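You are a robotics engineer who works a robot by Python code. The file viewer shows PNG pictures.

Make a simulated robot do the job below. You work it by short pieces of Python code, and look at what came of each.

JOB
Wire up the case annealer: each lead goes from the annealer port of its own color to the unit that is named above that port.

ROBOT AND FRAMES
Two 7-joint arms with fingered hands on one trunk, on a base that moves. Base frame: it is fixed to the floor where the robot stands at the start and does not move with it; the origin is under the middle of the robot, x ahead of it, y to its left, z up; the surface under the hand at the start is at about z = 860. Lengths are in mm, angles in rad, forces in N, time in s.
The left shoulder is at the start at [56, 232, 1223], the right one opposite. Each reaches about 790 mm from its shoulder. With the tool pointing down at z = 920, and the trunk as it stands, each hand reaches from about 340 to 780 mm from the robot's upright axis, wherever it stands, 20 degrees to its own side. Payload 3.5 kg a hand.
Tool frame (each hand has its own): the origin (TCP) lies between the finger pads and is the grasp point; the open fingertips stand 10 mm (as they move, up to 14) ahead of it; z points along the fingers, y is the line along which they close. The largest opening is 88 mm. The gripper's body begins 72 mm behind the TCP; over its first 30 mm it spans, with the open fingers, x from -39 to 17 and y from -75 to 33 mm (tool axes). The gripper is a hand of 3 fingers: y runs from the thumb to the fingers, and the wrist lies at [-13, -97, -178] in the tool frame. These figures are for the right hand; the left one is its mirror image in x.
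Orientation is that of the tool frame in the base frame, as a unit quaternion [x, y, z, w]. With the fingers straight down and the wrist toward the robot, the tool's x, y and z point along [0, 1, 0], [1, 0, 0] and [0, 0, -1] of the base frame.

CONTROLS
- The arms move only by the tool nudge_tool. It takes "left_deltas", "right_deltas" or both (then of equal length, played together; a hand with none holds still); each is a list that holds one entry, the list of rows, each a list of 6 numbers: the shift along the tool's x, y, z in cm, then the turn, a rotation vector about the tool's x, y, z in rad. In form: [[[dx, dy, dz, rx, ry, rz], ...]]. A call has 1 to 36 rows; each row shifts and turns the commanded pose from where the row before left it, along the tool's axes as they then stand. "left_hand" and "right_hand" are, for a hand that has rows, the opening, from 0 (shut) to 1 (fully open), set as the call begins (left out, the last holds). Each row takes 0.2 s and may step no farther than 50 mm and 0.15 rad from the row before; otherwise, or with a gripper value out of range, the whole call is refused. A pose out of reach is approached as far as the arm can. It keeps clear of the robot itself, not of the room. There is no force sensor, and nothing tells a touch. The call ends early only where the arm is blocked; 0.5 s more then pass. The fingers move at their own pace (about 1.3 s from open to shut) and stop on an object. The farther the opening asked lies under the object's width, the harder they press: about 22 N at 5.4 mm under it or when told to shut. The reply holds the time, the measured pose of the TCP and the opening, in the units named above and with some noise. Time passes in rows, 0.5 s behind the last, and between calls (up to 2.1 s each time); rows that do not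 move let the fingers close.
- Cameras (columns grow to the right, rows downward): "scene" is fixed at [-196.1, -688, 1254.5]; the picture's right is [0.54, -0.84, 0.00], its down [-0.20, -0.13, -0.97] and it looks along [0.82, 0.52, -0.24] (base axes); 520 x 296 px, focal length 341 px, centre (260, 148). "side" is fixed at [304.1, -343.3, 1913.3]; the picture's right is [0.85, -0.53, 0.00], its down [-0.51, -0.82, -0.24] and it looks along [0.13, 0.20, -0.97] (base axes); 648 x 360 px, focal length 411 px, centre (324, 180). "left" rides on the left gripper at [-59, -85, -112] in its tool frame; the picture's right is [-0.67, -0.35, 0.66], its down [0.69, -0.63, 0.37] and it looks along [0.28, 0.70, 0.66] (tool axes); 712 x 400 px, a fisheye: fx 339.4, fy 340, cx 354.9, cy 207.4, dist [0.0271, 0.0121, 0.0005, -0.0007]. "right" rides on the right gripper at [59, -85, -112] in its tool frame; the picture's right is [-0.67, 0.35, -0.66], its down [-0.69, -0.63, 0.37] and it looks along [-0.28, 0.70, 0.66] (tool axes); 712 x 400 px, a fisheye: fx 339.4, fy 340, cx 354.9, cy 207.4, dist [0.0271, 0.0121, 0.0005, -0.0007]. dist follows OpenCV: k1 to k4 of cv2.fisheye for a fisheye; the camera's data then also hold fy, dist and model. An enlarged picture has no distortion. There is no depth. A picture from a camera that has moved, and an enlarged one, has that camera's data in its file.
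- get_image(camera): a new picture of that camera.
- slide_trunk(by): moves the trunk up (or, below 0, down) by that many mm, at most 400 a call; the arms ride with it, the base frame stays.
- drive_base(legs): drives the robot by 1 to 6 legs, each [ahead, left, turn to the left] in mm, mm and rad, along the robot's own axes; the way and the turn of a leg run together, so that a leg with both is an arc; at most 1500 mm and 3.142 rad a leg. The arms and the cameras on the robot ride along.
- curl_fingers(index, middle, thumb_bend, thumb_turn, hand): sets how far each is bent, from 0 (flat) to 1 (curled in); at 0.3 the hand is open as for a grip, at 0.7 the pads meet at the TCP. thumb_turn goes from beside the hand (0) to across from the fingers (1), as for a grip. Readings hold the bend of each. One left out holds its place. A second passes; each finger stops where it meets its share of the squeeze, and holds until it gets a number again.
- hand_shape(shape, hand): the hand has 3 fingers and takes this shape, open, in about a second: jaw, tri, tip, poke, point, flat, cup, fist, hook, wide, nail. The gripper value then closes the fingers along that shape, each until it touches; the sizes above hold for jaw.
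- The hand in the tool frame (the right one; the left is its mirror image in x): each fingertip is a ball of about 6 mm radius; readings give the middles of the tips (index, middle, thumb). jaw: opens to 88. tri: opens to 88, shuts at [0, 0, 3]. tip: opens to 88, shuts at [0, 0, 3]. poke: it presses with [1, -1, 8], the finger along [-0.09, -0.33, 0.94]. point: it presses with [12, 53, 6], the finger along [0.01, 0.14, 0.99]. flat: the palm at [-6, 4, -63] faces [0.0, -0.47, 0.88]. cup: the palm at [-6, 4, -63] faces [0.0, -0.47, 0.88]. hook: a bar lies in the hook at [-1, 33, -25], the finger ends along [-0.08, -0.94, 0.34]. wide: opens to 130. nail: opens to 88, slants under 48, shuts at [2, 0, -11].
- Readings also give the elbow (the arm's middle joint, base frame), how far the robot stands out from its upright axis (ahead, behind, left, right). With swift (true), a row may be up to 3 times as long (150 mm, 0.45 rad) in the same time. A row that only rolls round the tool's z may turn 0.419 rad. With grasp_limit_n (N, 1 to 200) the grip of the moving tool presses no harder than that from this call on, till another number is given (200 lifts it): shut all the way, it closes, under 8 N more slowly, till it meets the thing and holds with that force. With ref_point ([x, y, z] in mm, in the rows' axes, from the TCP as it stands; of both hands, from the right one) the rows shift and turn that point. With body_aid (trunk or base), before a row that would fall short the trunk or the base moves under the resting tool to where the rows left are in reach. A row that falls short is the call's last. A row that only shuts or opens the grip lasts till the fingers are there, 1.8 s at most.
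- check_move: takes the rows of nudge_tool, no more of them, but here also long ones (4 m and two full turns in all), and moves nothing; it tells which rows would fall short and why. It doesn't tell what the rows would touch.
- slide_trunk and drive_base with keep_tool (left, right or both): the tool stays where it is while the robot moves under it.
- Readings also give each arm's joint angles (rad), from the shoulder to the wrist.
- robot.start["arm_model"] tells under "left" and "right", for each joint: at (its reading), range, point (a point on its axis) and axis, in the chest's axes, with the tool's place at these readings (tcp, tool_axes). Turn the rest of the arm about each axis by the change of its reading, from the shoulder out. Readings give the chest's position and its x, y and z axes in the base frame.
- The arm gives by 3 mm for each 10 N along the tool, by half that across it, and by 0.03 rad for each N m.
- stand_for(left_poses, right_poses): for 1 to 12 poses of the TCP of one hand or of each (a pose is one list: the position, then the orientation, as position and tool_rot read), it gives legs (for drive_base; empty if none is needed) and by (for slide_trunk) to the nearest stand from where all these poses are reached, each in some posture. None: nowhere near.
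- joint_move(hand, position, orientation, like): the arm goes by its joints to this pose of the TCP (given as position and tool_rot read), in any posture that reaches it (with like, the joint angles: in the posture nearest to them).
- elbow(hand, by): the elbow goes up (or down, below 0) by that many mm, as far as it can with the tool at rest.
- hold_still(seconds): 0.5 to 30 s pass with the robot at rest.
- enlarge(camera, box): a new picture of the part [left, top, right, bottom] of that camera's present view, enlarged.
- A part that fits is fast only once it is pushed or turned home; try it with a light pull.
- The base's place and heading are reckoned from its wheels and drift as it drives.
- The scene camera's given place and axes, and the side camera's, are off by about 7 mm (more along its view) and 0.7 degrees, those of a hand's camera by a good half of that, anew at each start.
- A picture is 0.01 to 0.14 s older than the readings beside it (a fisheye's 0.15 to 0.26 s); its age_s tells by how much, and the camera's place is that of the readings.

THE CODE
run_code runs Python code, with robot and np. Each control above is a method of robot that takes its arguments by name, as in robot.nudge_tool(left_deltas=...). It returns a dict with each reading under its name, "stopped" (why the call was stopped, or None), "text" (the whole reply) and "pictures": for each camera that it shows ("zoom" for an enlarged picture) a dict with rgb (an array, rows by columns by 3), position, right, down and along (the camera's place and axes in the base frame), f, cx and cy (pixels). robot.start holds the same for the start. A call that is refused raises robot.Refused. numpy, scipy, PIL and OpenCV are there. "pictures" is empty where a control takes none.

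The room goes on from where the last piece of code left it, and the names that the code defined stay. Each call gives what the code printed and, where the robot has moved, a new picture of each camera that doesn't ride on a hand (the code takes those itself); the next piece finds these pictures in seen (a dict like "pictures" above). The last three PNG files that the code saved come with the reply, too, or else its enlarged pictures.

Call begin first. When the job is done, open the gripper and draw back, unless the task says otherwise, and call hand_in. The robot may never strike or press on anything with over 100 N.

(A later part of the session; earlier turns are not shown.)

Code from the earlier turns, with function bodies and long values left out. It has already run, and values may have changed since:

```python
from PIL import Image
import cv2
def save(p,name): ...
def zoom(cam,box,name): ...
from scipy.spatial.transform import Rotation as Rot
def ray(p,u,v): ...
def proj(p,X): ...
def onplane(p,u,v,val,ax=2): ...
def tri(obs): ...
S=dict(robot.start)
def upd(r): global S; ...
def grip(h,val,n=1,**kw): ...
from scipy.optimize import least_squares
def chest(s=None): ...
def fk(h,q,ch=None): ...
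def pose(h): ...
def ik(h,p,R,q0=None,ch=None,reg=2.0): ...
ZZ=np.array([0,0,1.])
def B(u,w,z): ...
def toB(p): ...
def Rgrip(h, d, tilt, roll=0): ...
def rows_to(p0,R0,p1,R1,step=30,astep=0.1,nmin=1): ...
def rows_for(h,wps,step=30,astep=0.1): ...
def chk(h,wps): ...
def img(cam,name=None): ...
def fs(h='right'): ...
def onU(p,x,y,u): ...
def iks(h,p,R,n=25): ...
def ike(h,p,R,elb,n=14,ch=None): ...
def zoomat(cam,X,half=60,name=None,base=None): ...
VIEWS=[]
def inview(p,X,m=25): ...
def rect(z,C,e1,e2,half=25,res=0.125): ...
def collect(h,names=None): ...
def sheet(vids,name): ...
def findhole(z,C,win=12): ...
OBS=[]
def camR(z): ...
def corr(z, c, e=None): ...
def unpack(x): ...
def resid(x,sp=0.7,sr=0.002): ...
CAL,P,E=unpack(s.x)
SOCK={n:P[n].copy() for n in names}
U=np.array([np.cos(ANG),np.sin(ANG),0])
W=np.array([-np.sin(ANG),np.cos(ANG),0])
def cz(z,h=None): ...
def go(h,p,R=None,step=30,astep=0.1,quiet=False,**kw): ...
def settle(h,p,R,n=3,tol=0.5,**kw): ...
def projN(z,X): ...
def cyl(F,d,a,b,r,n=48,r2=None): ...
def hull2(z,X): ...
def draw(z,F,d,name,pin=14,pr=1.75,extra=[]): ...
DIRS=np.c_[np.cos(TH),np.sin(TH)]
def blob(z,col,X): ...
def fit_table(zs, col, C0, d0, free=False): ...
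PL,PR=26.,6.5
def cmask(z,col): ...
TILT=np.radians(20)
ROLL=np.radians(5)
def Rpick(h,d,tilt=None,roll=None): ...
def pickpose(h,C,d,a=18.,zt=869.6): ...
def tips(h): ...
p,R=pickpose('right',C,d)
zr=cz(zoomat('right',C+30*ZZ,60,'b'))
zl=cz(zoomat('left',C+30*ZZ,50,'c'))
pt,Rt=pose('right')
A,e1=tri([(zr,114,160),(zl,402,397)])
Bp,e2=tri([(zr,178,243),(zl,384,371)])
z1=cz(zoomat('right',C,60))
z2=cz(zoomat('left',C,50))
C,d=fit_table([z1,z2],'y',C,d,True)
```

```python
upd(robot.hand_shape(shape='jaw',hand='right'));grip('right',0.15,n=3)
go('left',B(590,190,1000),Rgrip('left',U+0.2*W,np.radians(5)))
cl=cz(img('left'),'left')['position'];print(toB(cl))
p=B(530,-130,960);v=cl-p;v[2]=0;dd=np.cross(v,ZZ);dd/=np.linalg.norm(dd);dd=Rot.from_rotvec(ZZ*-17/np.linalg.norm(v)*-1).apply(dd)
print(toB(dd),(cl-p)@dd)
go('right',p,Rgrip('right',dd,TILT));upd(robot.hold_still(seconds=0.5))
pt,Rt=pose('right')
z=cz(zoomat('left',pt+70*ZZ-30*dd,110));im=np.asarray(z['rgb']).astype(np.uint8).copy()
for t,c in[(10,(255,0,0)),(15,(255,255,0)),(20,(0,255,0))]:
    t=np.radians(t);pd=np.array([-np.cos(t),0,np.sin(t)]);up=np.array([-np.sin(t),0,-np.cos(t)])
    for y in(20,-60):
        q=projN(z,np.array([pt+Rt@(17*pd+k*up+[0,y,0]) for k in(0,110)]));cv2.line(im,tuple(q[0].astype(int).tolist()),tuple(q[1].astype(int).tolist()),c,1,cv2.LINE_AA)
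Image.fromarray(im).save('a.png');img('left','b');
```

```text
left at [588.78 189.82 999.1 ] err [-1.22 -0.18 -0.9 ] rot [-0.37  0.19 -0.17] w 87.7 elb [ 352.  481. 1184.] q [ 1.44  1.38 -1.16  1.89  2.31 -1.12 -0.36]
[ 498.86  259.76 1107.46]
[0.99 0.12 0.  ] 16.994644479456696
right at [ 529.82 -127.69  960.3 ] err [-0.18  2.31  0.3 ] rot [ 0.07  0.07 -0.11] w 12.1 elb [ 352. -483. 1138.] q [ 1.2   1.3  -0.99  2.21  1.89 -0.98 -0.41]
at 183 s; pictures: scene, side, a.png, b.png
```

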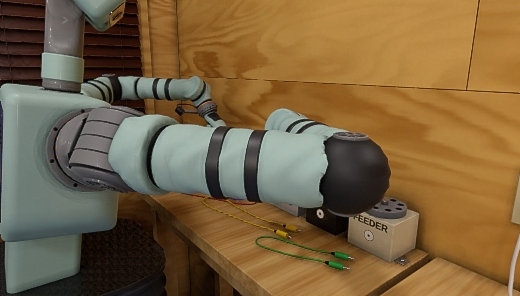

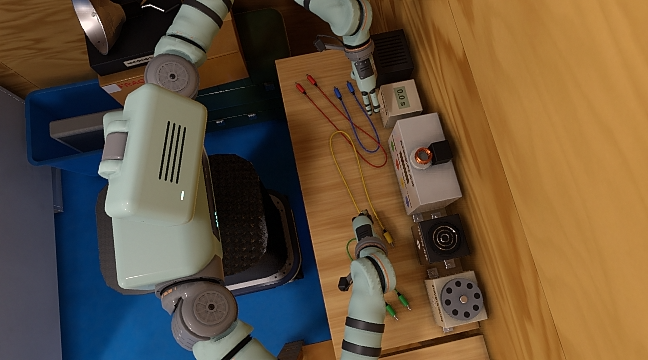

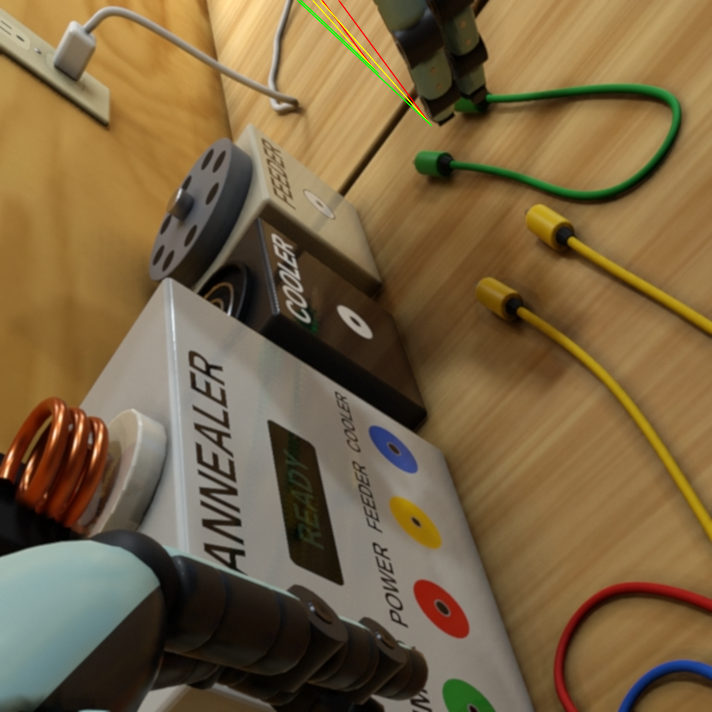

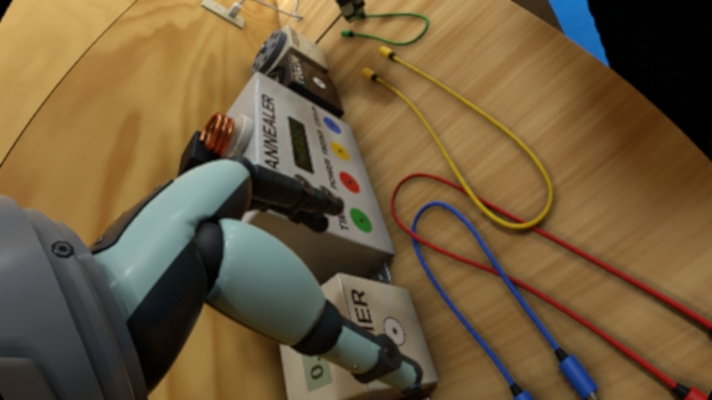

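```python
go('left',B(585,150,1000),Rgrip('left',U+0.2*W,np.radians(5),np.radians(-28)))
print(toB(pose('left')[1][:,2]))
upd(robot.hold_still(seconds=0.5))
def profile(name):
    pt,Rt=pose('right')
    z=cz(zoomat('left',pt+70*ZZ-30*dd,110));im=np.asarray(z['rgb']).astype(np.uint8).copy();print(toB(z['position']),(z['position']-pt)@dd)
    for t,c in[(10,(255,0,0)),(15,(255,255,0)),(20,(0,255,0))]:
        t=np.radians(t);pd=np.array([-np.cos(t),0,np.sin(t)]);up=np.array([-np.sin(t),0,-np.cos(t)])
        for y in(20,-60):
            q=projN(z,np.array([pt+Rt@(17*pd+k*up+[0,y,0]) for k in(0,110)]));cv2.line(im,tuple(q[0].astype(int).tolist()),tuple(q[1].astype(int).tolist()),c,1,cv2.LINE_AA)
    Image.fromarray(im).save(name+'.png')
profile('a');img('left','b');
```

```text
left at [ 585.67  148.68 1002.7 ] err [ 0.67 -1.32  2.7 ] rot [ 0.07 -0.14  0.39] w 87.7 elb [ 326.  495. 1130.] q [ 1.04  1.37 -0.88  1.94  2.53 -0.72 -0.84]
[ 0.18 -0.44 -0.88]
[ 484.91  257.29 1057.37] 2.7148198548761737
at 185 s; pictures: scene, side, a.png, b.png
```

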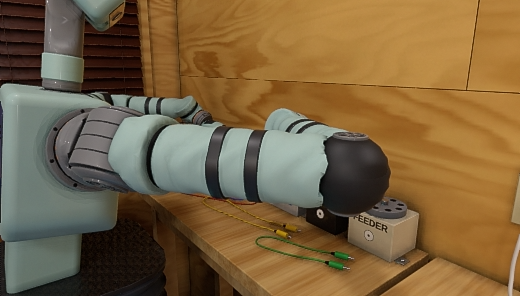

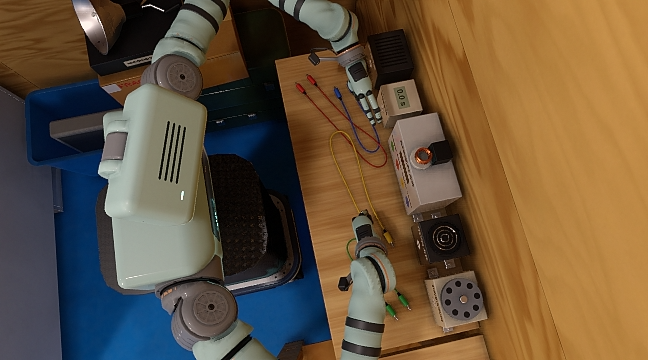

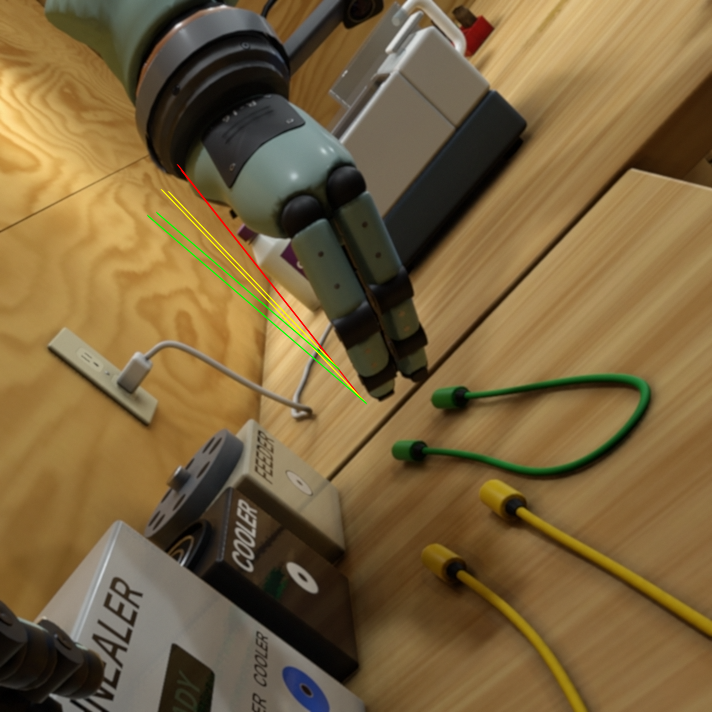

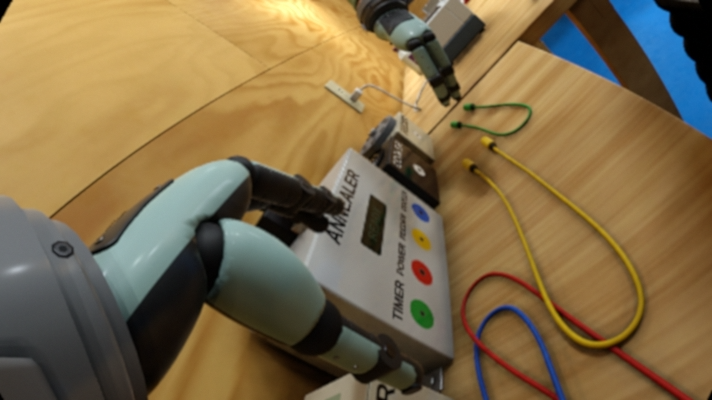

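```python
TILT=np.radians(17);PL,PR=27.5,6.6
def fit_table(zs,col,C0,d0,free=False):
    sup=[(blob(z,col,C0)@DIRS.T).max(0)+0.5 for z in zs];wt=[]
    for z in zs:
        a=proj(z,C0+d0*5)-proj(z,C0);a/=np.linalg.norm(a);wt.append(np.where(DIRS@a>-0.1,1,0.15))
    def un(x): return np.array([x[0],x[1],x[3]]),np.array([np.cos(x[2]),np.sin(x[2]),0]),x[4],x[5]
    def f(x):
        C,d,L,r=un(x);o=[]
        for z,s_,w_ in zip(zs,sup,wt): o+=list(w_*((projN(z,cyl(C,d,-L/2,L/2,r))@DIRS.T).max(0)-s_)/z['f']*((C-z['position'])@z['along']))
        return np.r_[o,(x[3]-867.2)*(0.01 if free else 10),(L-PL)*3,(r-PR)*.3]
    s=least_squares(f,[C0[0],C0[1],np.arctan2(d0[1],d0[0]),867,PL,PR],loss='soft_l1',f_scale=.3);C,d,L,r=un(s.x)
    print('plug',col,toB(C),'dir',toB(d),'L,r',round(L,1),round(r,2),'rms',round(np.sqrt(np.mean(s.fun**2)),2));return C,d
def pickpose(h,C,d,a=18.,zt=870.3):
    R=Rpick(h,d);p=C+d*(PL/2-a);p[2]=zt
    side=np.cross(ZZ,d);p=p-side*((R[:,2]*3-R[:,1]*1.0)@side)
    return p,R
def hover(h,col,C,d,name='a'):
    p,R=pickpose(h,C,d);side=R[:,1].copy();side[2]=0
    go(h,p+45*ZZ+10*side,R,**{h+'_hand':0.3});upd(robot.hold_still(seconds=0.5))
    z=cz(zoomat(h,C,65));C,d=fit_table([z],col,C,d);draw(z,C+d*PL/2,d,name);return C,d
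def descend(h,C,d,**kw):
    p,R=pickpose(h,C,d,**kw)
    go(h,p+16*ZZ,R,quiet=True);settle(h,p+14*ZZ,R)
    go(h,p+3*ZZ,R,step=4,quiet=True);settle(h,p+3*ZZ,R,n=1,tol=.8);go(h,p,R);return p,R
go('left',B(570,110,960),Rgrip('left',U+0.4*W,np.radians(10),np.radians(-10)))
go('right',B(560,-150,940),Rgrip('right',d,TILT))
C,d=hover('right','y',C,d)
p,R=descend('right',C,d)
grip('right',0.07,n=3);fs()
go('right',p+35*ZZ,R,step=8);upd(robot.hold_still(seconds=0.5));fs()
zr=cz(zoomat('right',C+35*ZZ,60,'b'));zl=cz(zoomat('left',C+35*ZZ,50,'c'))
```

```text
left at [568.39 110.78 961.3 ] err [-1.61  0.78  1.3 ] rot [-0.04 -0.02 -0.26] w 87.7 elb [ 368.  472. 1178.] q [ 1.47  1.32 -1.36  2.17  1.5  -0.63  0.25]
right at [ 561.49 -150.65  939.2 ] err [ 1.49 -0.65 -0.8 ] rot [ 0.09 -0.3  -0.08] w 12.1 elb [ 412. -425. 1133.] q [ 1.39  1.05 -1.22  2.29  1.38 -1.89  1.77]
right at [ 592.96 -145.89  916.5 ] err [-0.61 -1.99  1.2 ] rot [-0.27  0.23  0.16] w 25.0 elb [ 412. -419. 1109.] q [ 1.31  1.   -1.23  2.2   1.17 -1.8   1.71]
plug y [ 585.93 -151.04  867.2 ] dir [ 0.28 -0.96  0.  ] L,r 27.5 6.43 rms 0.09
right settled [ 584.24 -147.37  885.9 ] err [-1.25 -0.61  1.6 ] rot [-0.45  0.27  0.12] elb [ 407. -419. 1087.]
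right settled [ 584.47 -145.68  874.  ] err [-1.01  1.07  0.7 ] rot [ 0.07 -0.01  0.03] elb [ 405. -421. 1078.]
right at [ 584.36 -145.94  872.1 ] err [-1.13  0.81  1.8 ] rot [-0.01  0.04 -0.06] w 26.2 elb [ 405. -421. 1078.] q [ 1.21  0.96 -1.27  2.18  1.02 -1.77  1.73]
jaw [[5.3, 7.4, 3.3], [-8.5, 8.4, 2.7], [-1.5, -12.3, 1.6]] [0.68, 0.68, 0.65, 1.0] 8.8
right at [ 585.32 -148.89  901.8 ] err [-0.16 -2.13 -3.5 ] rot [ 0.17 -0.06  0.05] w 8.9 elb [ 407. -424. 1094.] q [ 1.26  1.   -1.23  2.22  1.12 -1.81  1.73]
jaw [[5.4, 7.9, 3.7], [-8.5, 8.4, 2.7], [-1.5, -11.6, 2.4]] [0.68, 0.69, 0.65, 1.0] 7.1
at 199 s; pictures: scene, side, a.png, b.png, c.png
```

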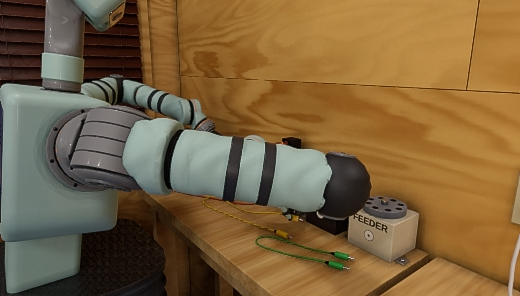

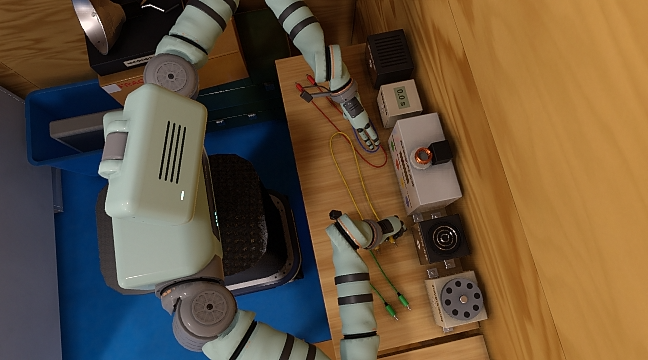

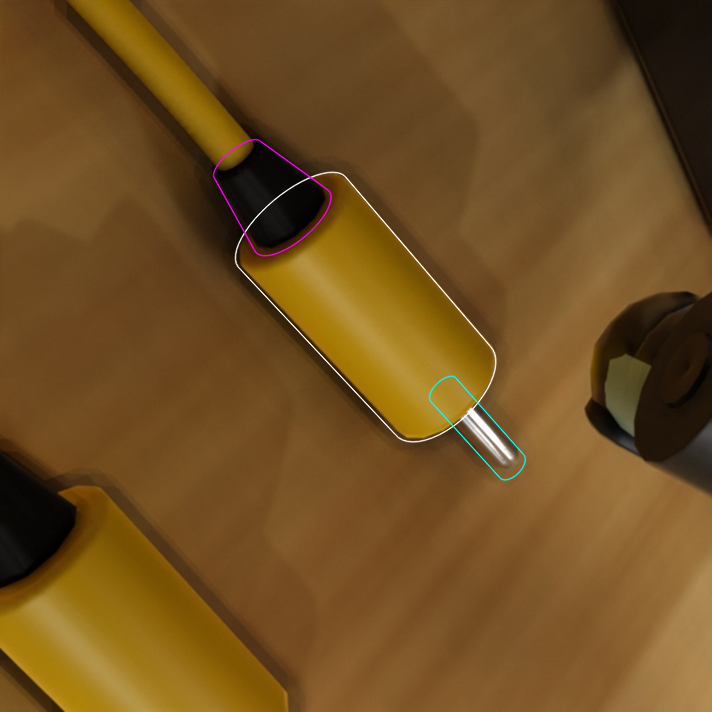

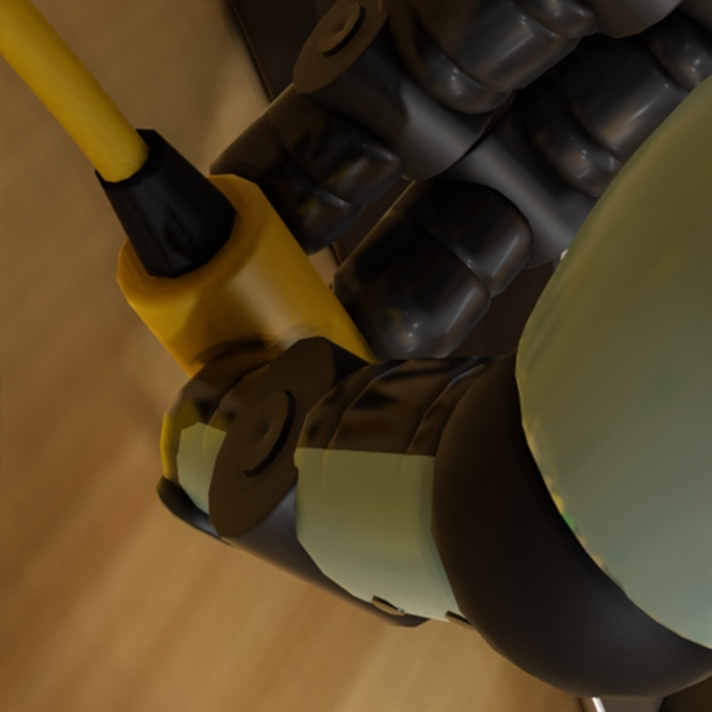

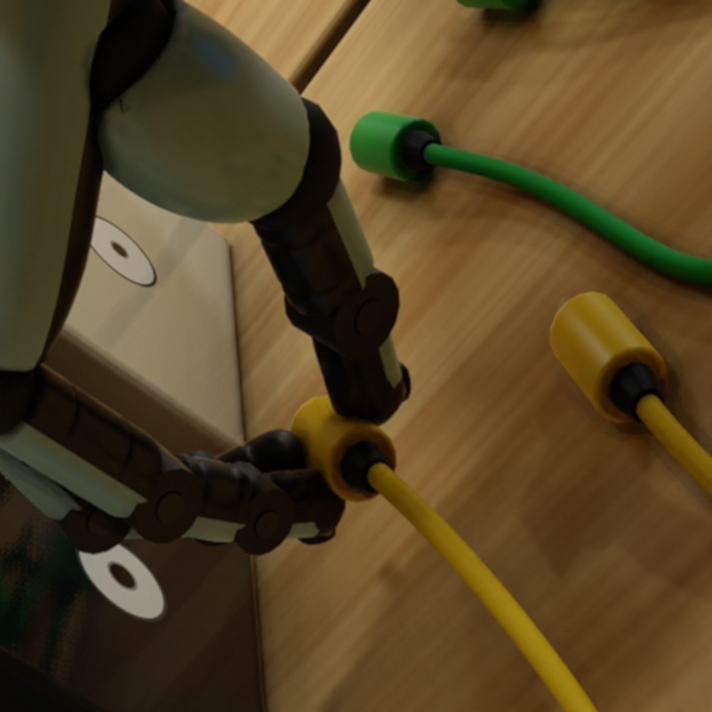

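```python
def nominal(h):
    # front face centre and pin direction in the tool frame, as gripped
    sg=-1 if h=='right' else 1
    dt=np.array([sg*np.cos(TILT),0,np.sin(TILT)]);dn=np.array([-sg*np.sin(TILT),0,np.cos(TILT)])
    return 17.5*dt+4.5*dn+np.array([0,-2.,0]),dt
HOLD={'right':nominal('right'),'left':nominal('left')}
def plugpose(h):
    p,R=pose(h);F,d=HOLD[h];return p+R@F,R@d
def align(a,b):
    v=np.cross(a,b);s=np.linalg.norm(v)
    return np.eye(3) if s<1e-9 else Rot.from_rotvec(v/s*np.arctan2(s,a@b)).as_matrix()
def inspose(h,sock,gap,roll=0.):
    # gap: distance of the plug's shoulder from the face
    F,d=HOLD[h];R=Rgrip(h,U,TILT,roll);R=align(R@d,U)@R
    return SOCK[sock]-U*gap-R@F,R
go('left',B(600,150,935),Rgrip('left',U+0.1*W,np.radians(15),np.radians(-20)),left_hand=0.3)
go('right',B(570,-120,935),Rpick('right',-W+0.6*U),step=20)
p,R=inspose('right','y',34)
go('right',p-20*U+20*ZZ,R,step=20);go('right',p,R,step=10);settle('right',p,R,n=1);fs()
upd(robot.hold_still(seconds=0.5))
F,d=plugpose('right')
pl=img('left','a');zl=cz(zoomat('left',F,58,None,pl));zr=cz(zoomat('right',F,80))
draw(zl,F,d,'b',extra=SOCK.values());draw(zr,F,d,'c',extra=SOCK.values());
```

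```text
left at [599.68 149.95 935.1 ] err [-0.32 -0.05  0.1 ] rot [ 0.17  0.18 -0.  ] w 27.5 elb [ 340.  486. 1124.] q [ 1.12  1.32 -1.11  1.92  2.31 -0.59 -0.97]
right at [ 570.4  -120.48  935.3 ] err [ 0.4  -0.48  0.3 ] rot [ 0.19 -0.3  -0.56] w 5.1 elb [ 408. -426. 1112.] q [ 1.31  1.04 -1.18  2.3   1.15 -1.65  1.49]
right at [574.58 -22.01 925.5 ] err [-1.03  1.27  0.89] rot [0.35 0.14 0.39] w 5.2 elb [ 435. -391. 1117.] q [ 1.4   0.91 -1.23  1.95  1.61 -0.96 -0.06]
right at [595.63 -23.71 903.9 ] err [ 0.02 -0.43 -0.71] rot [-0.14 -0.07 -0.05] w 4.7 elb [ 436. -381. 1103.] q [ 1.37  0.87 -1.23  1.85  1.61 -0.94 -0.14]
right settled [596.21 -22.97 905.4 ] err [0.6  0.32 0.79] rot [-0.14 -0.07 -0.05] elb [ 434. -381. 1103.]
jaw [[5.3, 9.0, 3.7], [-10.2, 7.9, 2.9], [-1.2, -13.4, 3.3]] [0.66, 0.68, 0.67, 1.0] 4.7
at 206 s; pictures: scene, side, a.png, b.png, c.png
```

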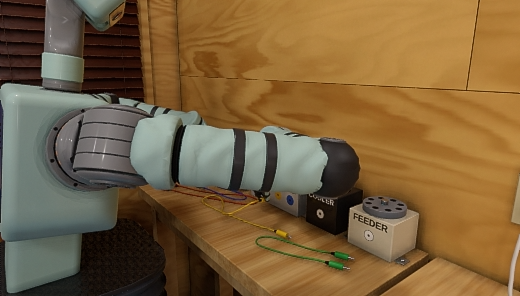

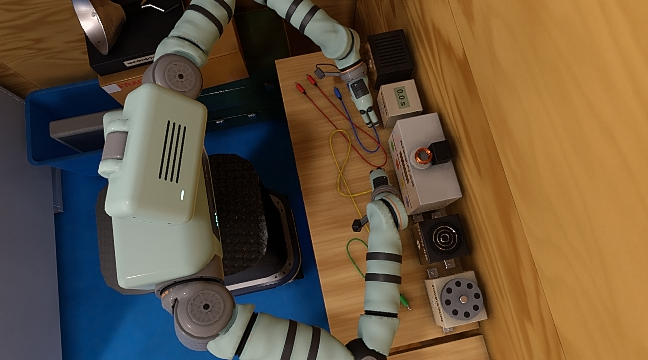

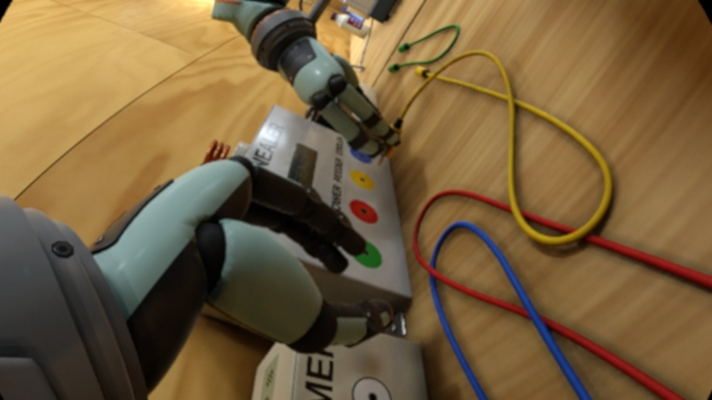

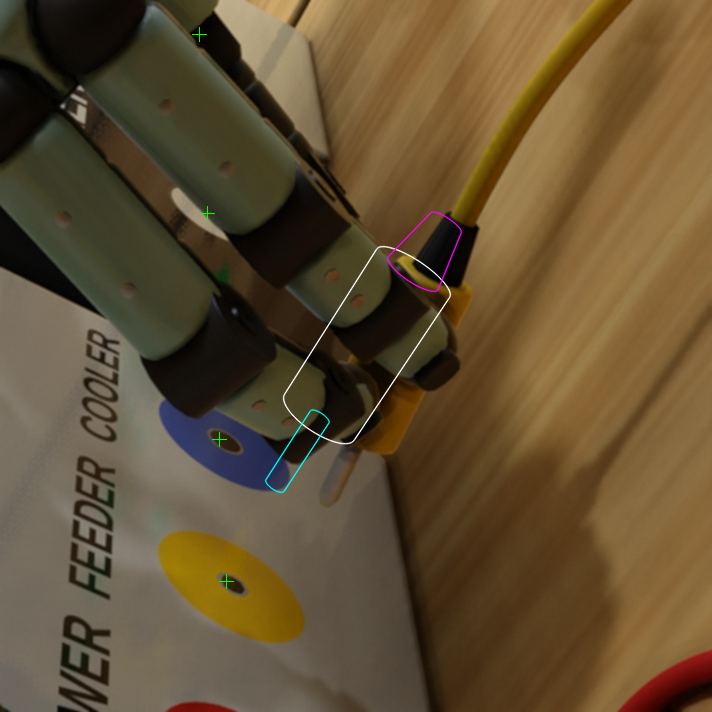

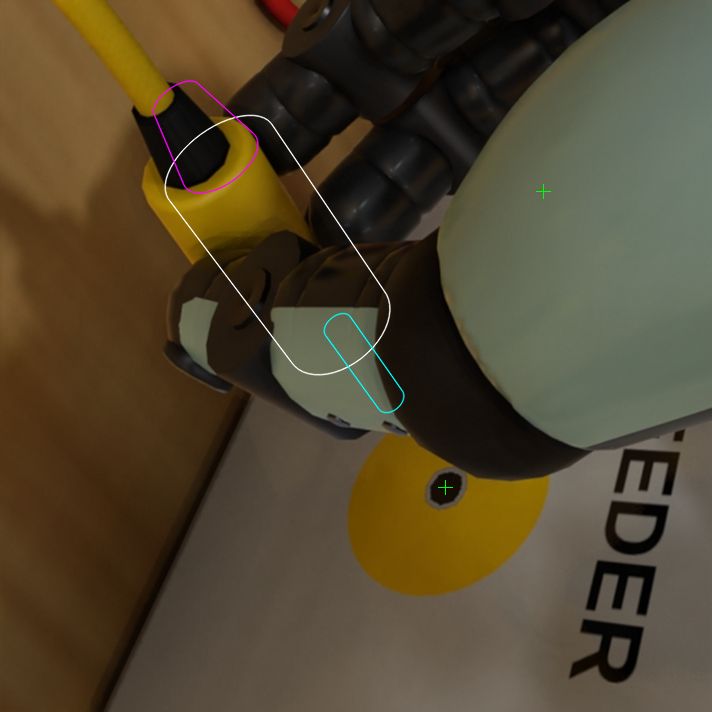

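```python
def raysN(z,q):
    q=np.asarray(q,float).reshape(-1,2);D=((q[:,0]-z['cx'])/z['f'])[:,None]*z['right']+((q[:,1]-z['cy'])/z['f'])[:,None]*z['down']+z['along']
    return z['position'],D/np.linalg.norm(D,axis=1)[:,None]
def raxis(z,q,F,d):
    o,D=raysN(z,q);n=np.cross(D,d);nn=np.linalg.norm(n,axis=1);n=n/nn[:,None]
    dist=n@(o-F);m=np.cross(n,D);t=(m@(o-F))/(m@d);return dist,t
def pnp(z,names=None,show=True):
    # shift the camera so that the holes seen in it fall on the known sockets
    obs=[]
    for n,X in SOCK.items():
        if names and n not in names: continue
        if (X-z['position'])@z['along']<30: continue
        c=proj(z,X)
        if 30<c[0]<z['rgb'].shape[1]-30 and 30<c[1]<z['rgb'].shape[0]-30:
            f=findhole(z,X,4)
            if f: obs.append((n,X,f[0]))
    if not obs: print('pnp: no hole');return z
    def f(e):
        zc=corr(z,np.zeros(6),e);return np.r_[np.concatenate([(proj(zc,X)-uv)/z['f']*np.linalg.norm(X-z['position'])/.12 for n,X,uv in obs]),e[:3]/.8,e[3:]/.002]
    e=least_squares(f,np.zeros(6)).x
    if show:print('pnp',[o[0] for o in obs],toB(e[:3]),np.degrees(e[3:]))
    return corr(z,np.zeros(6),e)
BOOT=9.;PIN={'y':14.,'g':14.,'r':10.,'b':10.}
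def fit_hand(zs,col,F,d,pts,edges=[],auto=True):
    # pts: (view index,u,v,place along the axis) ; edges: (view,u,v,radius) outline points
    F0=F.copy();e1=np.cross(d,ZZ);e1/=np.linalg.norm(e1);e2=np.cross(d,e1);d0=d.copy()
    def un(x): dd_=d0+x[3]*e1+x[4]*e2;return F0+x[:3],dd_/np.linalg.norm(dd_)
    cont=[np.vstack([c[:,0,:] for c in cv2.findContours(cmask(z,col),cv2.RETR_LIST,cv2.CHAIN_APPROX_NONE)[0]]).astype(float) if auto else None for z in zs]
    sel=[];x=np.zeros(5)
    def f(x):
        F,d=un(x);o=[]
        for i,u,v,t in pts:
            z=zs[i];X=F+t*d;o+=list((proj(z,X)-[u,v])/z['f']*((X-z['position'])@z['along'])/.3)
        for i,u,v,r in edges: o.append((abs(raxis(zs[i],[u,v],F,d)[0][0])-r)/.2)
        for i,q in sel: o+=list((np.abs(raxis(zs[i],q,F,d)[0])-PR+.1)/.2*np.sqrt(4/max(len(q),30)))
        return np.r_[o,x[:3]/10,x[3:]/.3]
    x=least_squares(f,x).x
    if auto:
        for thr in(1.0,.7,.5,.4):
            F,d=un(x);sel=[]
            for i,z in enumerate(zs):
                di,t=raxis(z,cont[i],F,d);k=(np.abs(np.abs(di)-PR)<thr)&(t>-PL+2)&(t<-2)
                for sg in(1,-1):
                    if (k&(di*sg>0)).sum()>12: sel.append((i,cont[i][k&(di*sg>0)]))
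            x=least_squares(f,x).x
    F,d=un(x);r=f(x);print('fit F',toB(F),'d',toB(d),'res',r[:2*len(pts)+len(edges)],[(i,len(q)) for i,q in sel]);return F,d
def sethold(h,F,d):
    p,R=pose(h);HOLD[h]=(R.T@(F-p),R.T@d);print('hold',HOLD[h],'pitch',np.degrees(np.arcsin(HOLD[h][1][2])).round(1),'yaw',np.degrees(np.arcsin(HOLD[h][1][1])).round(1))
zl2,zr2=pnp(zl),pnp(zr)
F,d=fit_hand([zr2,zl2],'y',*plugpose('right'),[(0,153,98,-PL-BOOT),(1,463,219,-PL-BOOT),(1,324,504,14)],[(0,145,190,PR),(0,190,260,PR),(0,262,160,PR),(0,312,238,PR),(1,469,305,PR),(1,404,445,PR)])
sethold('right',F,d);print(nominal('right'))
draw(zl2,F,d,'b',extra=SOCK.values());draw(zr2,F,d,'c',extra=SOCK.values());
```

```text
pnp ['y'] [ 0.1  -0.16  0.65] [-0.08 -0.01  0.  ]
pnp: no hole
fit F [612.12 -25.42 896.33] d [ 0.99  0.04 -0.12] res [ 1.44  0.54 -0.49  0.06  1.17 -0.95 -2.92 -1.82 -3.21 -1.32 -0.04  2.96] [(0, 58), (0, 97), (1, 57)]
hold (array([-12.32,  -1.52,  14.43]), array([-0.91,  0.04,  0.41])) pitch 24.2 yaw 2.5
(array([-15.42,  -2.  ,   9.42]), array([-0.96,  0.  ,  0.29]))
at 206 s; pictures: b.png, c.png
```

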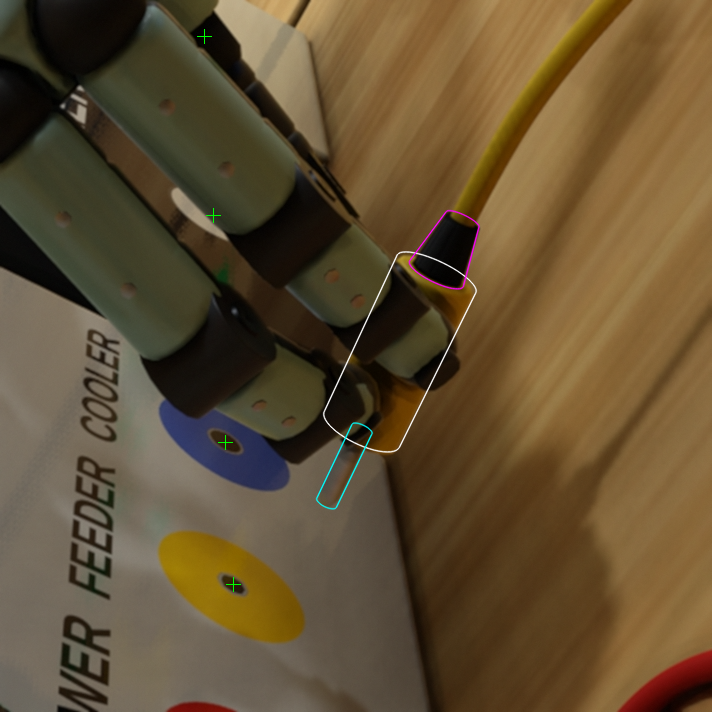

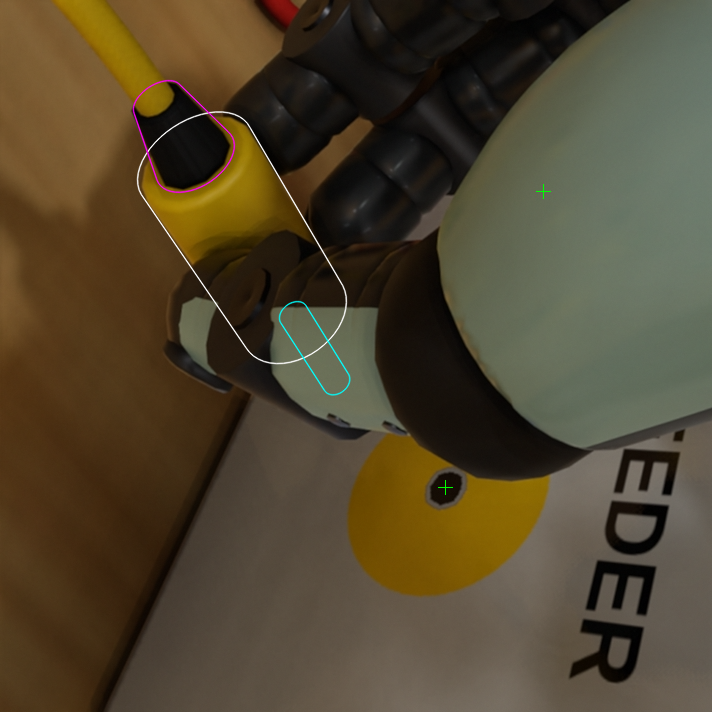

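```python
p,R=inspose('right','y',20)
go('right',p-4*U,R,step=10,grasp_limit_n=10);go('right',p,R);fs()
def look(h,name=('b','c'),half=(70,45),ov=True):
    o='left' if h=='right' else 'right'
    F,d=plugpose(h);zs=[cz(zoomat(h,F+3*d,half[0])),cz(zoomat(o,F+5*d,half[1]))];zs=[pnp(z) for z in zs]
    for z,n in zip(zs,name):
        if ov: draw(z,F,d,n,extra=SOCK.values(),pin=PINL,pr=PINR)
        else: save(z,n+'.png')
    return zs
PINL,PINR=14,1.75
zs=look('right')
```

```text
right at [606.69 -21.92 905.2 ] err [ 0.65  1.12 -3.02] rot [-0.15  0.36  0.21] w 4.7 elb [ 436. -382. 1100.] q [ 1.35  0.87 -1.23  1.9   1.38 -0.92 -0.02]
right at [610.4  -22.49 908.4 ] err [0.37 0.55 0.18] rot [ 0.08 -0.45 -0.24] w 4.7 elb [ 438. -384. 1102.] q [ 1.35  0.87 -1.22  1.9   1.37 -0.92 -0.01]
jaw [[5.3, 9.0, 3.7], [-10.2, 7.9, 2.9], [-1.2, -13.4, 3.3]] [0.66, 0.68, 0.67, 1.0] 4.7
pnp: no hole
pnp ['y'] [ 0.14 -0.19  0.78] [-0.09 -0.02  0.  ]
at 207 s; pictures: scene, side, b.png, c.png
```

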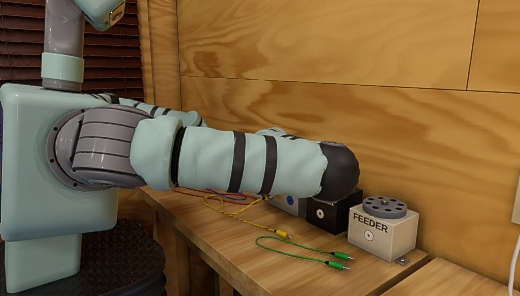

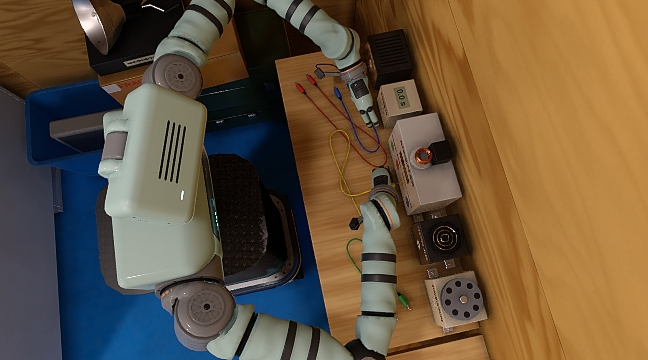

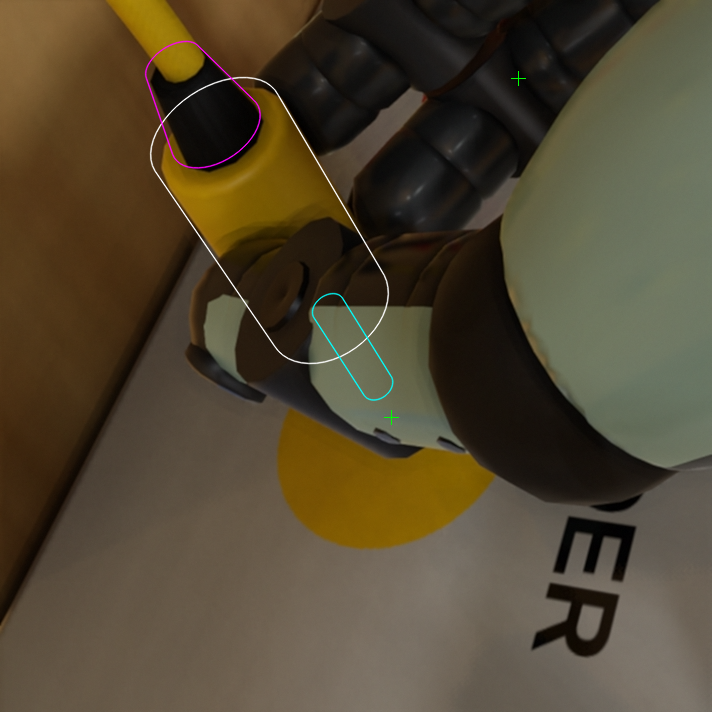

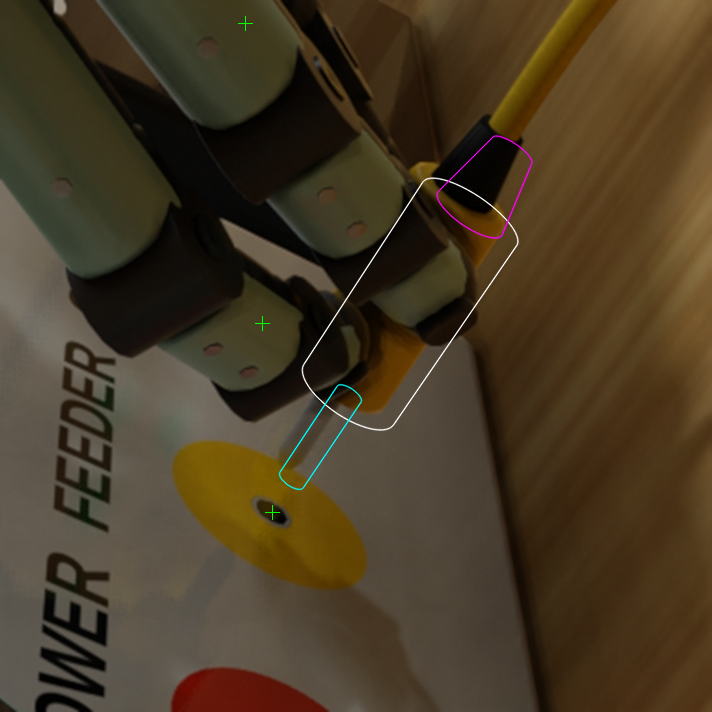

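```python
upd(robot.hold_still(seconds=0.5));print(toB(pose('right')[0]));fs()
zs=look('right')
```

```text
[610.46 -22.36 908.4 ]
jaw [[5.3, 9.0, 3.7], [-10.2, 7.9, 2.9], [-1.2, -13.4, 3.3]] [0.66, 0.68, 0.67, 1.0] 4.7
pnp: no hole
pnp ['y'] [ 0.1  -0.2   0.75] [-0.09 -0.01 -0.  ]
at 208 s; pictures: scene, side, b.png, c.png
```

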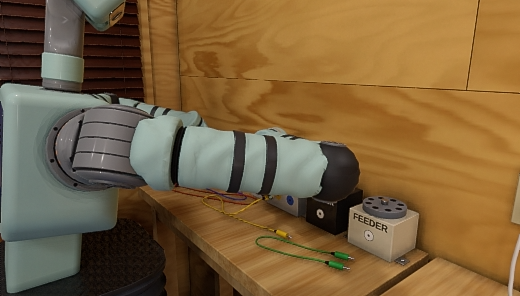

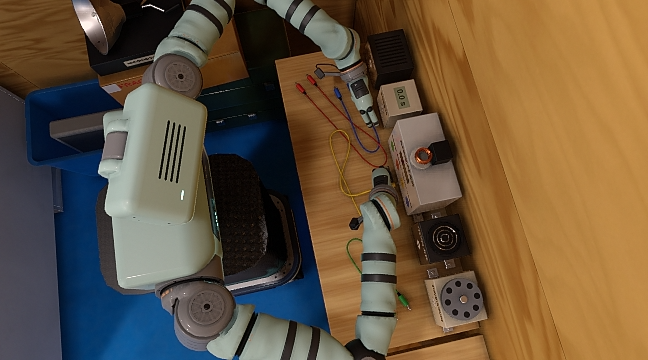

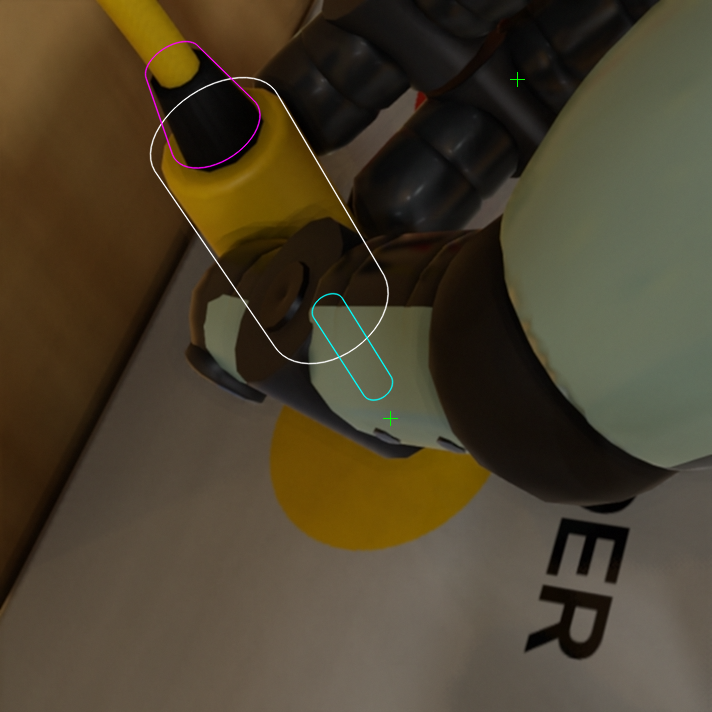

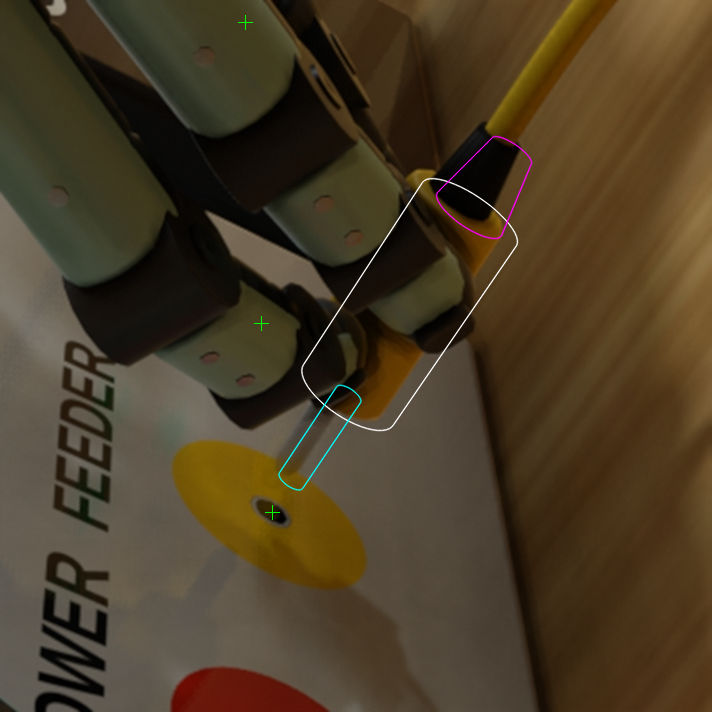

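```python
def findring(z,C,Rr,win=3.5,dbg=False):
    im,P=rect(z,C,-W,-ZZ,half=22);n=im.shape[0];res=.125;c0=(n-1)/2
    im=cv2.GaussianBlur(im.astype(np.float32),(0,0),1.5);ok=im.sum(2)>1
    th=np.linspace(0,2*np.pi,120,endpoint=False);rs=np.arange(Rr-win,Rr+win,res)
    pol=cv2.remap(im,(c0+np.cos(th)[:,None]*rs/res).astype(np.float32),(c0+np.sin(th)[:,None]*rs/res).astype(np.float32),cv2.INTER_LINEAR)
    if Rr>13:
        s_=pol.max(2)-pol.min(2);v=s_/(pol.max(2)+8)
    else: v=np.log(pol.sum(2)+20)/2
    g=v[:,:-4]-v[:,4:];k=g.argmax(1);good=g.max(1)>0.12
    r_=rs[k+2];Q=np.c_[r_*np.cos(th),r_*np.sin(th)][good]
    if len(Q)<20: return None
    gx=np.arange(-win+.5,win-.49,.1);G=np.stack(np.meshgrid(gx,gx),-1).reshape(-1,2)
    dd_=np.abs(np.linalg.norm(Q[None]-G[:,None],axis=2)-Rr);b=np.exp(-(dd_/.25)**2).sum(1).argmax();inl=dd_[b]<.4
    if inl.sum()<28: return None
    s=least_squares(lambda x:np.r_[np.linalg.norm(Q[inl]-x[:2],axis=1)-x[2],(x[2]-Rr)*RW],np.r_[G[b],Rr])
    if dbg: print('ring',s.x,inl.sum(),np.std(s.fun))
    X=C-W*s.x[0]-ZZ*s.x[1];return proj(z,X),s.x[2],X
RW=0.01
for vi,n,z,uv in OBS[::2]:
    zc=corr(z,CAL[VIEWS[vi]['h']],E[vi]);f=findring(zc,SOCK[n],14 if len(n)==1 else 11.3)
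    if f: print(vi,n,round(f[1],2),toB(f[2]-SOCK[n]))
```

```text
0 r 13.98 [ 0.   -0.52  0.32]
0 b 14.0 [-0.   -0.28  0.24]
1 power 11.4 [-0.   -0.34  0.43]
1 g 13.83 [0.   0.1  0.58]
1 y 13.97 [-0.    0.14  0.41]
2 r 13.99 [-0.   -0.16  0.32]
2 b 13.92 [-0.    0.08  0.13]
4 g 13.86 [-0.   -0.89  0.28]
5 feeder 11.36 [ 0.   -0.04  0.25]
6 feeder 11.3 [0.   0.06 0.17]
7 cooler 11.17 [-0.    0.06  0.13]
8 g 13.84 [ 0.   -0.53  0.45]
8 y 14.02 [-0.   -0.32  0.25]
9 g 13.89 [-0.   -0.03  0.19]
9 y 14.03 [0.   0.04 0.14]
10 timer 11.23 [-0.    0.05  0.35]
11 timer 11.21 [-0.   -0.22  0.3 ]
12 g 13.88 [0.   0.11 0.22]
12 y 14.02 [-0.    0.23  0.28]
12 cooler 11.38 [0.   0.35 0.16]
13 y 14.07 [-0.    0.    0.09]
14 y 14.05 [ 0.   -0.16  0.2 ]
14 cooler 11.23 [0.   0.02 0.21]
at 208 s; pictures: none, as the robot has not moved
```

```python
RW=10.
def pnp(z,names=None,show=True):
    obs=[]
    for n,X in SOCK.items():
        if names and n not in names: continue
        if (X-z['position'])@z['along']<30: continue
        c=proj(z,X)
        if 30<c[0]<z['rgb'].shape[1]-30 and 30<c[1]<z['rgb'].shape[0]-30:
            f=findhole(z,X,4)
            if f: obs.append((n,X,f[0]));continue
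            f=findring(z,X+.4*U,13.95 if len(n)==1 else 11.3)
            if f: obs.append((n+'*',X+.4*U,f[0]))
    if not obs: print('pnp: no hole');return z
    def f(e):
        zc=corr(z,np.zeros(6),e);return np.r_[np.concatenate([(proj(zc,X)-uv)/z['f']*np.linalg.norm(X-z['position'])/.12 for n,X,uv in obs]),e[:3]/.8,e[3:]/.002]
    e=least_squares(f,np.zeros(6)).x
    if show:print('pnp',[o[0] for o in obs],toB(e[:3]),np.degrees(e[3:]))
    return corr(z,np.zeros(6),e)
zs=[pnp(zs[0],['y']),zs[1]]
F,d=fit_hand(zs,'y',*plugpose('right'),[(0,175,64,-PL-BOOT),(1,502,135,-PL-BOOT),(1,284,474,14)])
def report(F,d,s):
    T=F+PINL*d-SOCK[s];print('tip - hole (u,w,z)',toB(T),'yaw,pitch deg',np.degrees(toB(d)[1:]),'gap',round((SOCK[s]-F)@U,1))
report(F,d,'y');draw(zs[0],F,d,'b',extra=SOCK.values());draw(zs[1],F,d,'c',extra=SOCK.values());
```

```text
pnp ['y*'] [-0.24  0.72  0.24] [ 0.03 -0.01  0.04]
fit F [626.57 -24.68 902.34] d [1.   0.01 0.01] res [ 0.66  1.75 -0.47 -0.66 -0.99 -2.19] [(0, 56), (0, 107), (1, 74)]
tip - hole (u,w,z) [-6.54  0.8   2.31] yaw,pitch deg [0.79 0.35] gap 20.5
at 208 s; pictures: b.png, c.png
```

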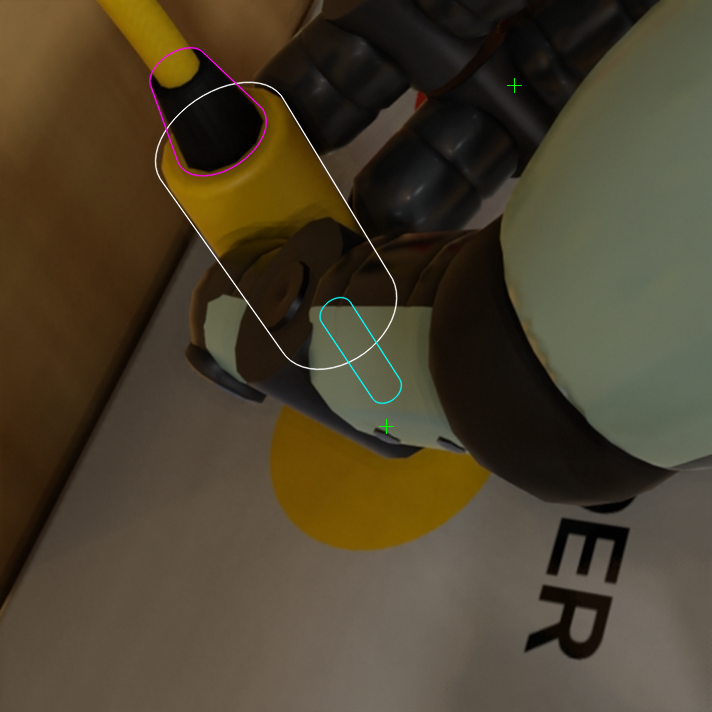

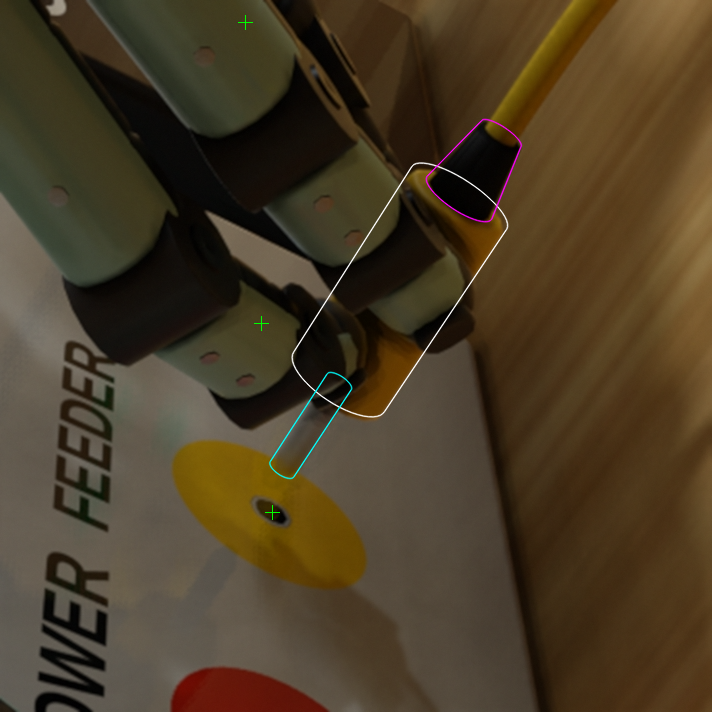

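```python
def rel(h,du=0,dw=0,dz=0,n=1,pause=1,**kw):
    R=pose(h)[1];v=R.T@B(du,dw,dz)/10/n
    return upd(robot.nudge_tool(**{h+'_deltas':[[[float(x) for x in v]+[0,0,0]]*n+[[0]*6]*pause]},**kw))
def gray(z): return np.log(cv2.GaussianBlur(np.asarray(z['rgb']).astype(np.float32),(0,0),1.2)+15)
def track(z0,z1,u,v,pred,hw=30,sw=40):
    a=gray(z0);b=gray(z1);u0,v0=int(round(u)),int(round(v));pu,pv=int(round(pred[0])),int(round(pred[1]))
    a=np.pad(a,((150,150),(150,150),(0,0)),mode='edge');b=np.pad(b,((150,150),(150,150),(0,0)),mode='edge')
    T=a[150+v0-hw:150+v0+hw+1,150+u0-hw:150+u0+hw+1];I=b[150+pv-hw-sw:150+pv+hw+sw+1,150+pu-hw-sw:150+pu+hw+sw+1]
    m=cv2.matchTemplate(I,T,cv2.TM_CCOEFF_NORMED);i,j=np.unravel_index(m.argmax(),m.shape)
    return np.array([pu-sw+j+u-u0,pv-sw+i+v-v0],float),m.max()
TR={}
def remember(h,zs,F,d): TR[h]=dict(zs=zs,F=F.copy(),d=d.copy(),tool=pose(h))
def pair(zs,F,d,name='a',ov=True,crop=230,out=520):
    ims=[]
    for z in zs:
        im=draw(z,F,d,None,extra=SOCK.values(),pin=PINL,pr=PINR) if ov else np.asarray(z['rgb']).astype(np.uint8)
        c=np.clip(proj(z,F-4*d),crop,712-crop).astype(int);ims.append(cv2.resize(im[c[1]-crop:c[1]+crop,c[0]-crop:c[0]+crop],(out,out),interpolation=cv2.INTER_CUBIC))
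    Image.fromarray(np.hstack(ims)).save(name+'.png')
def relook(h,s,name='a',ov=True):
    # follow the plug from the last fit: boot end in the own picture, boot and body in the other one
    t=TR[h];o='left' if h=='right' else 'right';upd(robot.hold_still(seconds=0.5))
    p0,R0=t['tool'];p1,R1=pose(h);F=p1+R1@R0.T@(t['F']-p0);d=R1@R0.T@t['d']
    zs=[pnp(cz(zoomat(h,F+3*d,70)),[s],False),pnp(cz(zoomat(o,F+5*d,45)),[s],False)];obs=[];sc_=[]
    for i,a in[(0,-PL-BOOT+2),(0,-PL),(1,-PL-4),(1,-6)]:
        q0=proj(t['zs'][i],t['F']+a*t['d']);q,m=track(t['zs'][i],zs[i],*q0,proj(zs[i],F+a*d),hw=36);obs.append((i,q,a));sc_.append(round(m,2))
    e1=np.cross(d,ZZ);e2=np.cross(d,e1)
    def un(x): v=d+x[3]*e1+x[4]*e2;return F+x[:3],v/np.linalg.norm(v)
    def f(x):
        F1,d1=un(x);return np.r_[np.concatenate([(proj(zs[i],F1+a*d1)-q)/zs[i]['f']*((F1-zs[i]['position'])@zs[i]['along'])/.15 for i,q,a in obs]),x[3:]/.01]
    s_=least_squares(f,np.zeros(5),loss='soft_l1');F1,d1=un(s_.x)
    print('match',sc_,'res',np.abs(s_.fun).max().round(1),'vs readings',toB(F1-F),'slip px',obs[1][1]-proj(zs[0],F1-PL*d1),end=' | ');report(F1,d1,s);pair(zs,F1,d1,name,ov);t['last']=(zs,F1,d1)
    return toB(F1+PINL*d1-SOCK[s])
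remember('right',zs,F,d)
rel('right',4.3,-0.8,-2.3,n=2)
e=relook('right','y')
```

```text
match [np.float32(1.0), np.float32(1.0), np.float32(0.99), np.float32(0.99)] res 0.6 vs readings [-0.09  0.02 -0.5 ] slip px [-0.56 -0.2 ] | tip - hole (u,w,z) [-2.61 -0.53 -0.02] yaw,pitch deg [1.04 0.21] gap 16.6
at 209 s; pictures: scene, side, a.png
```

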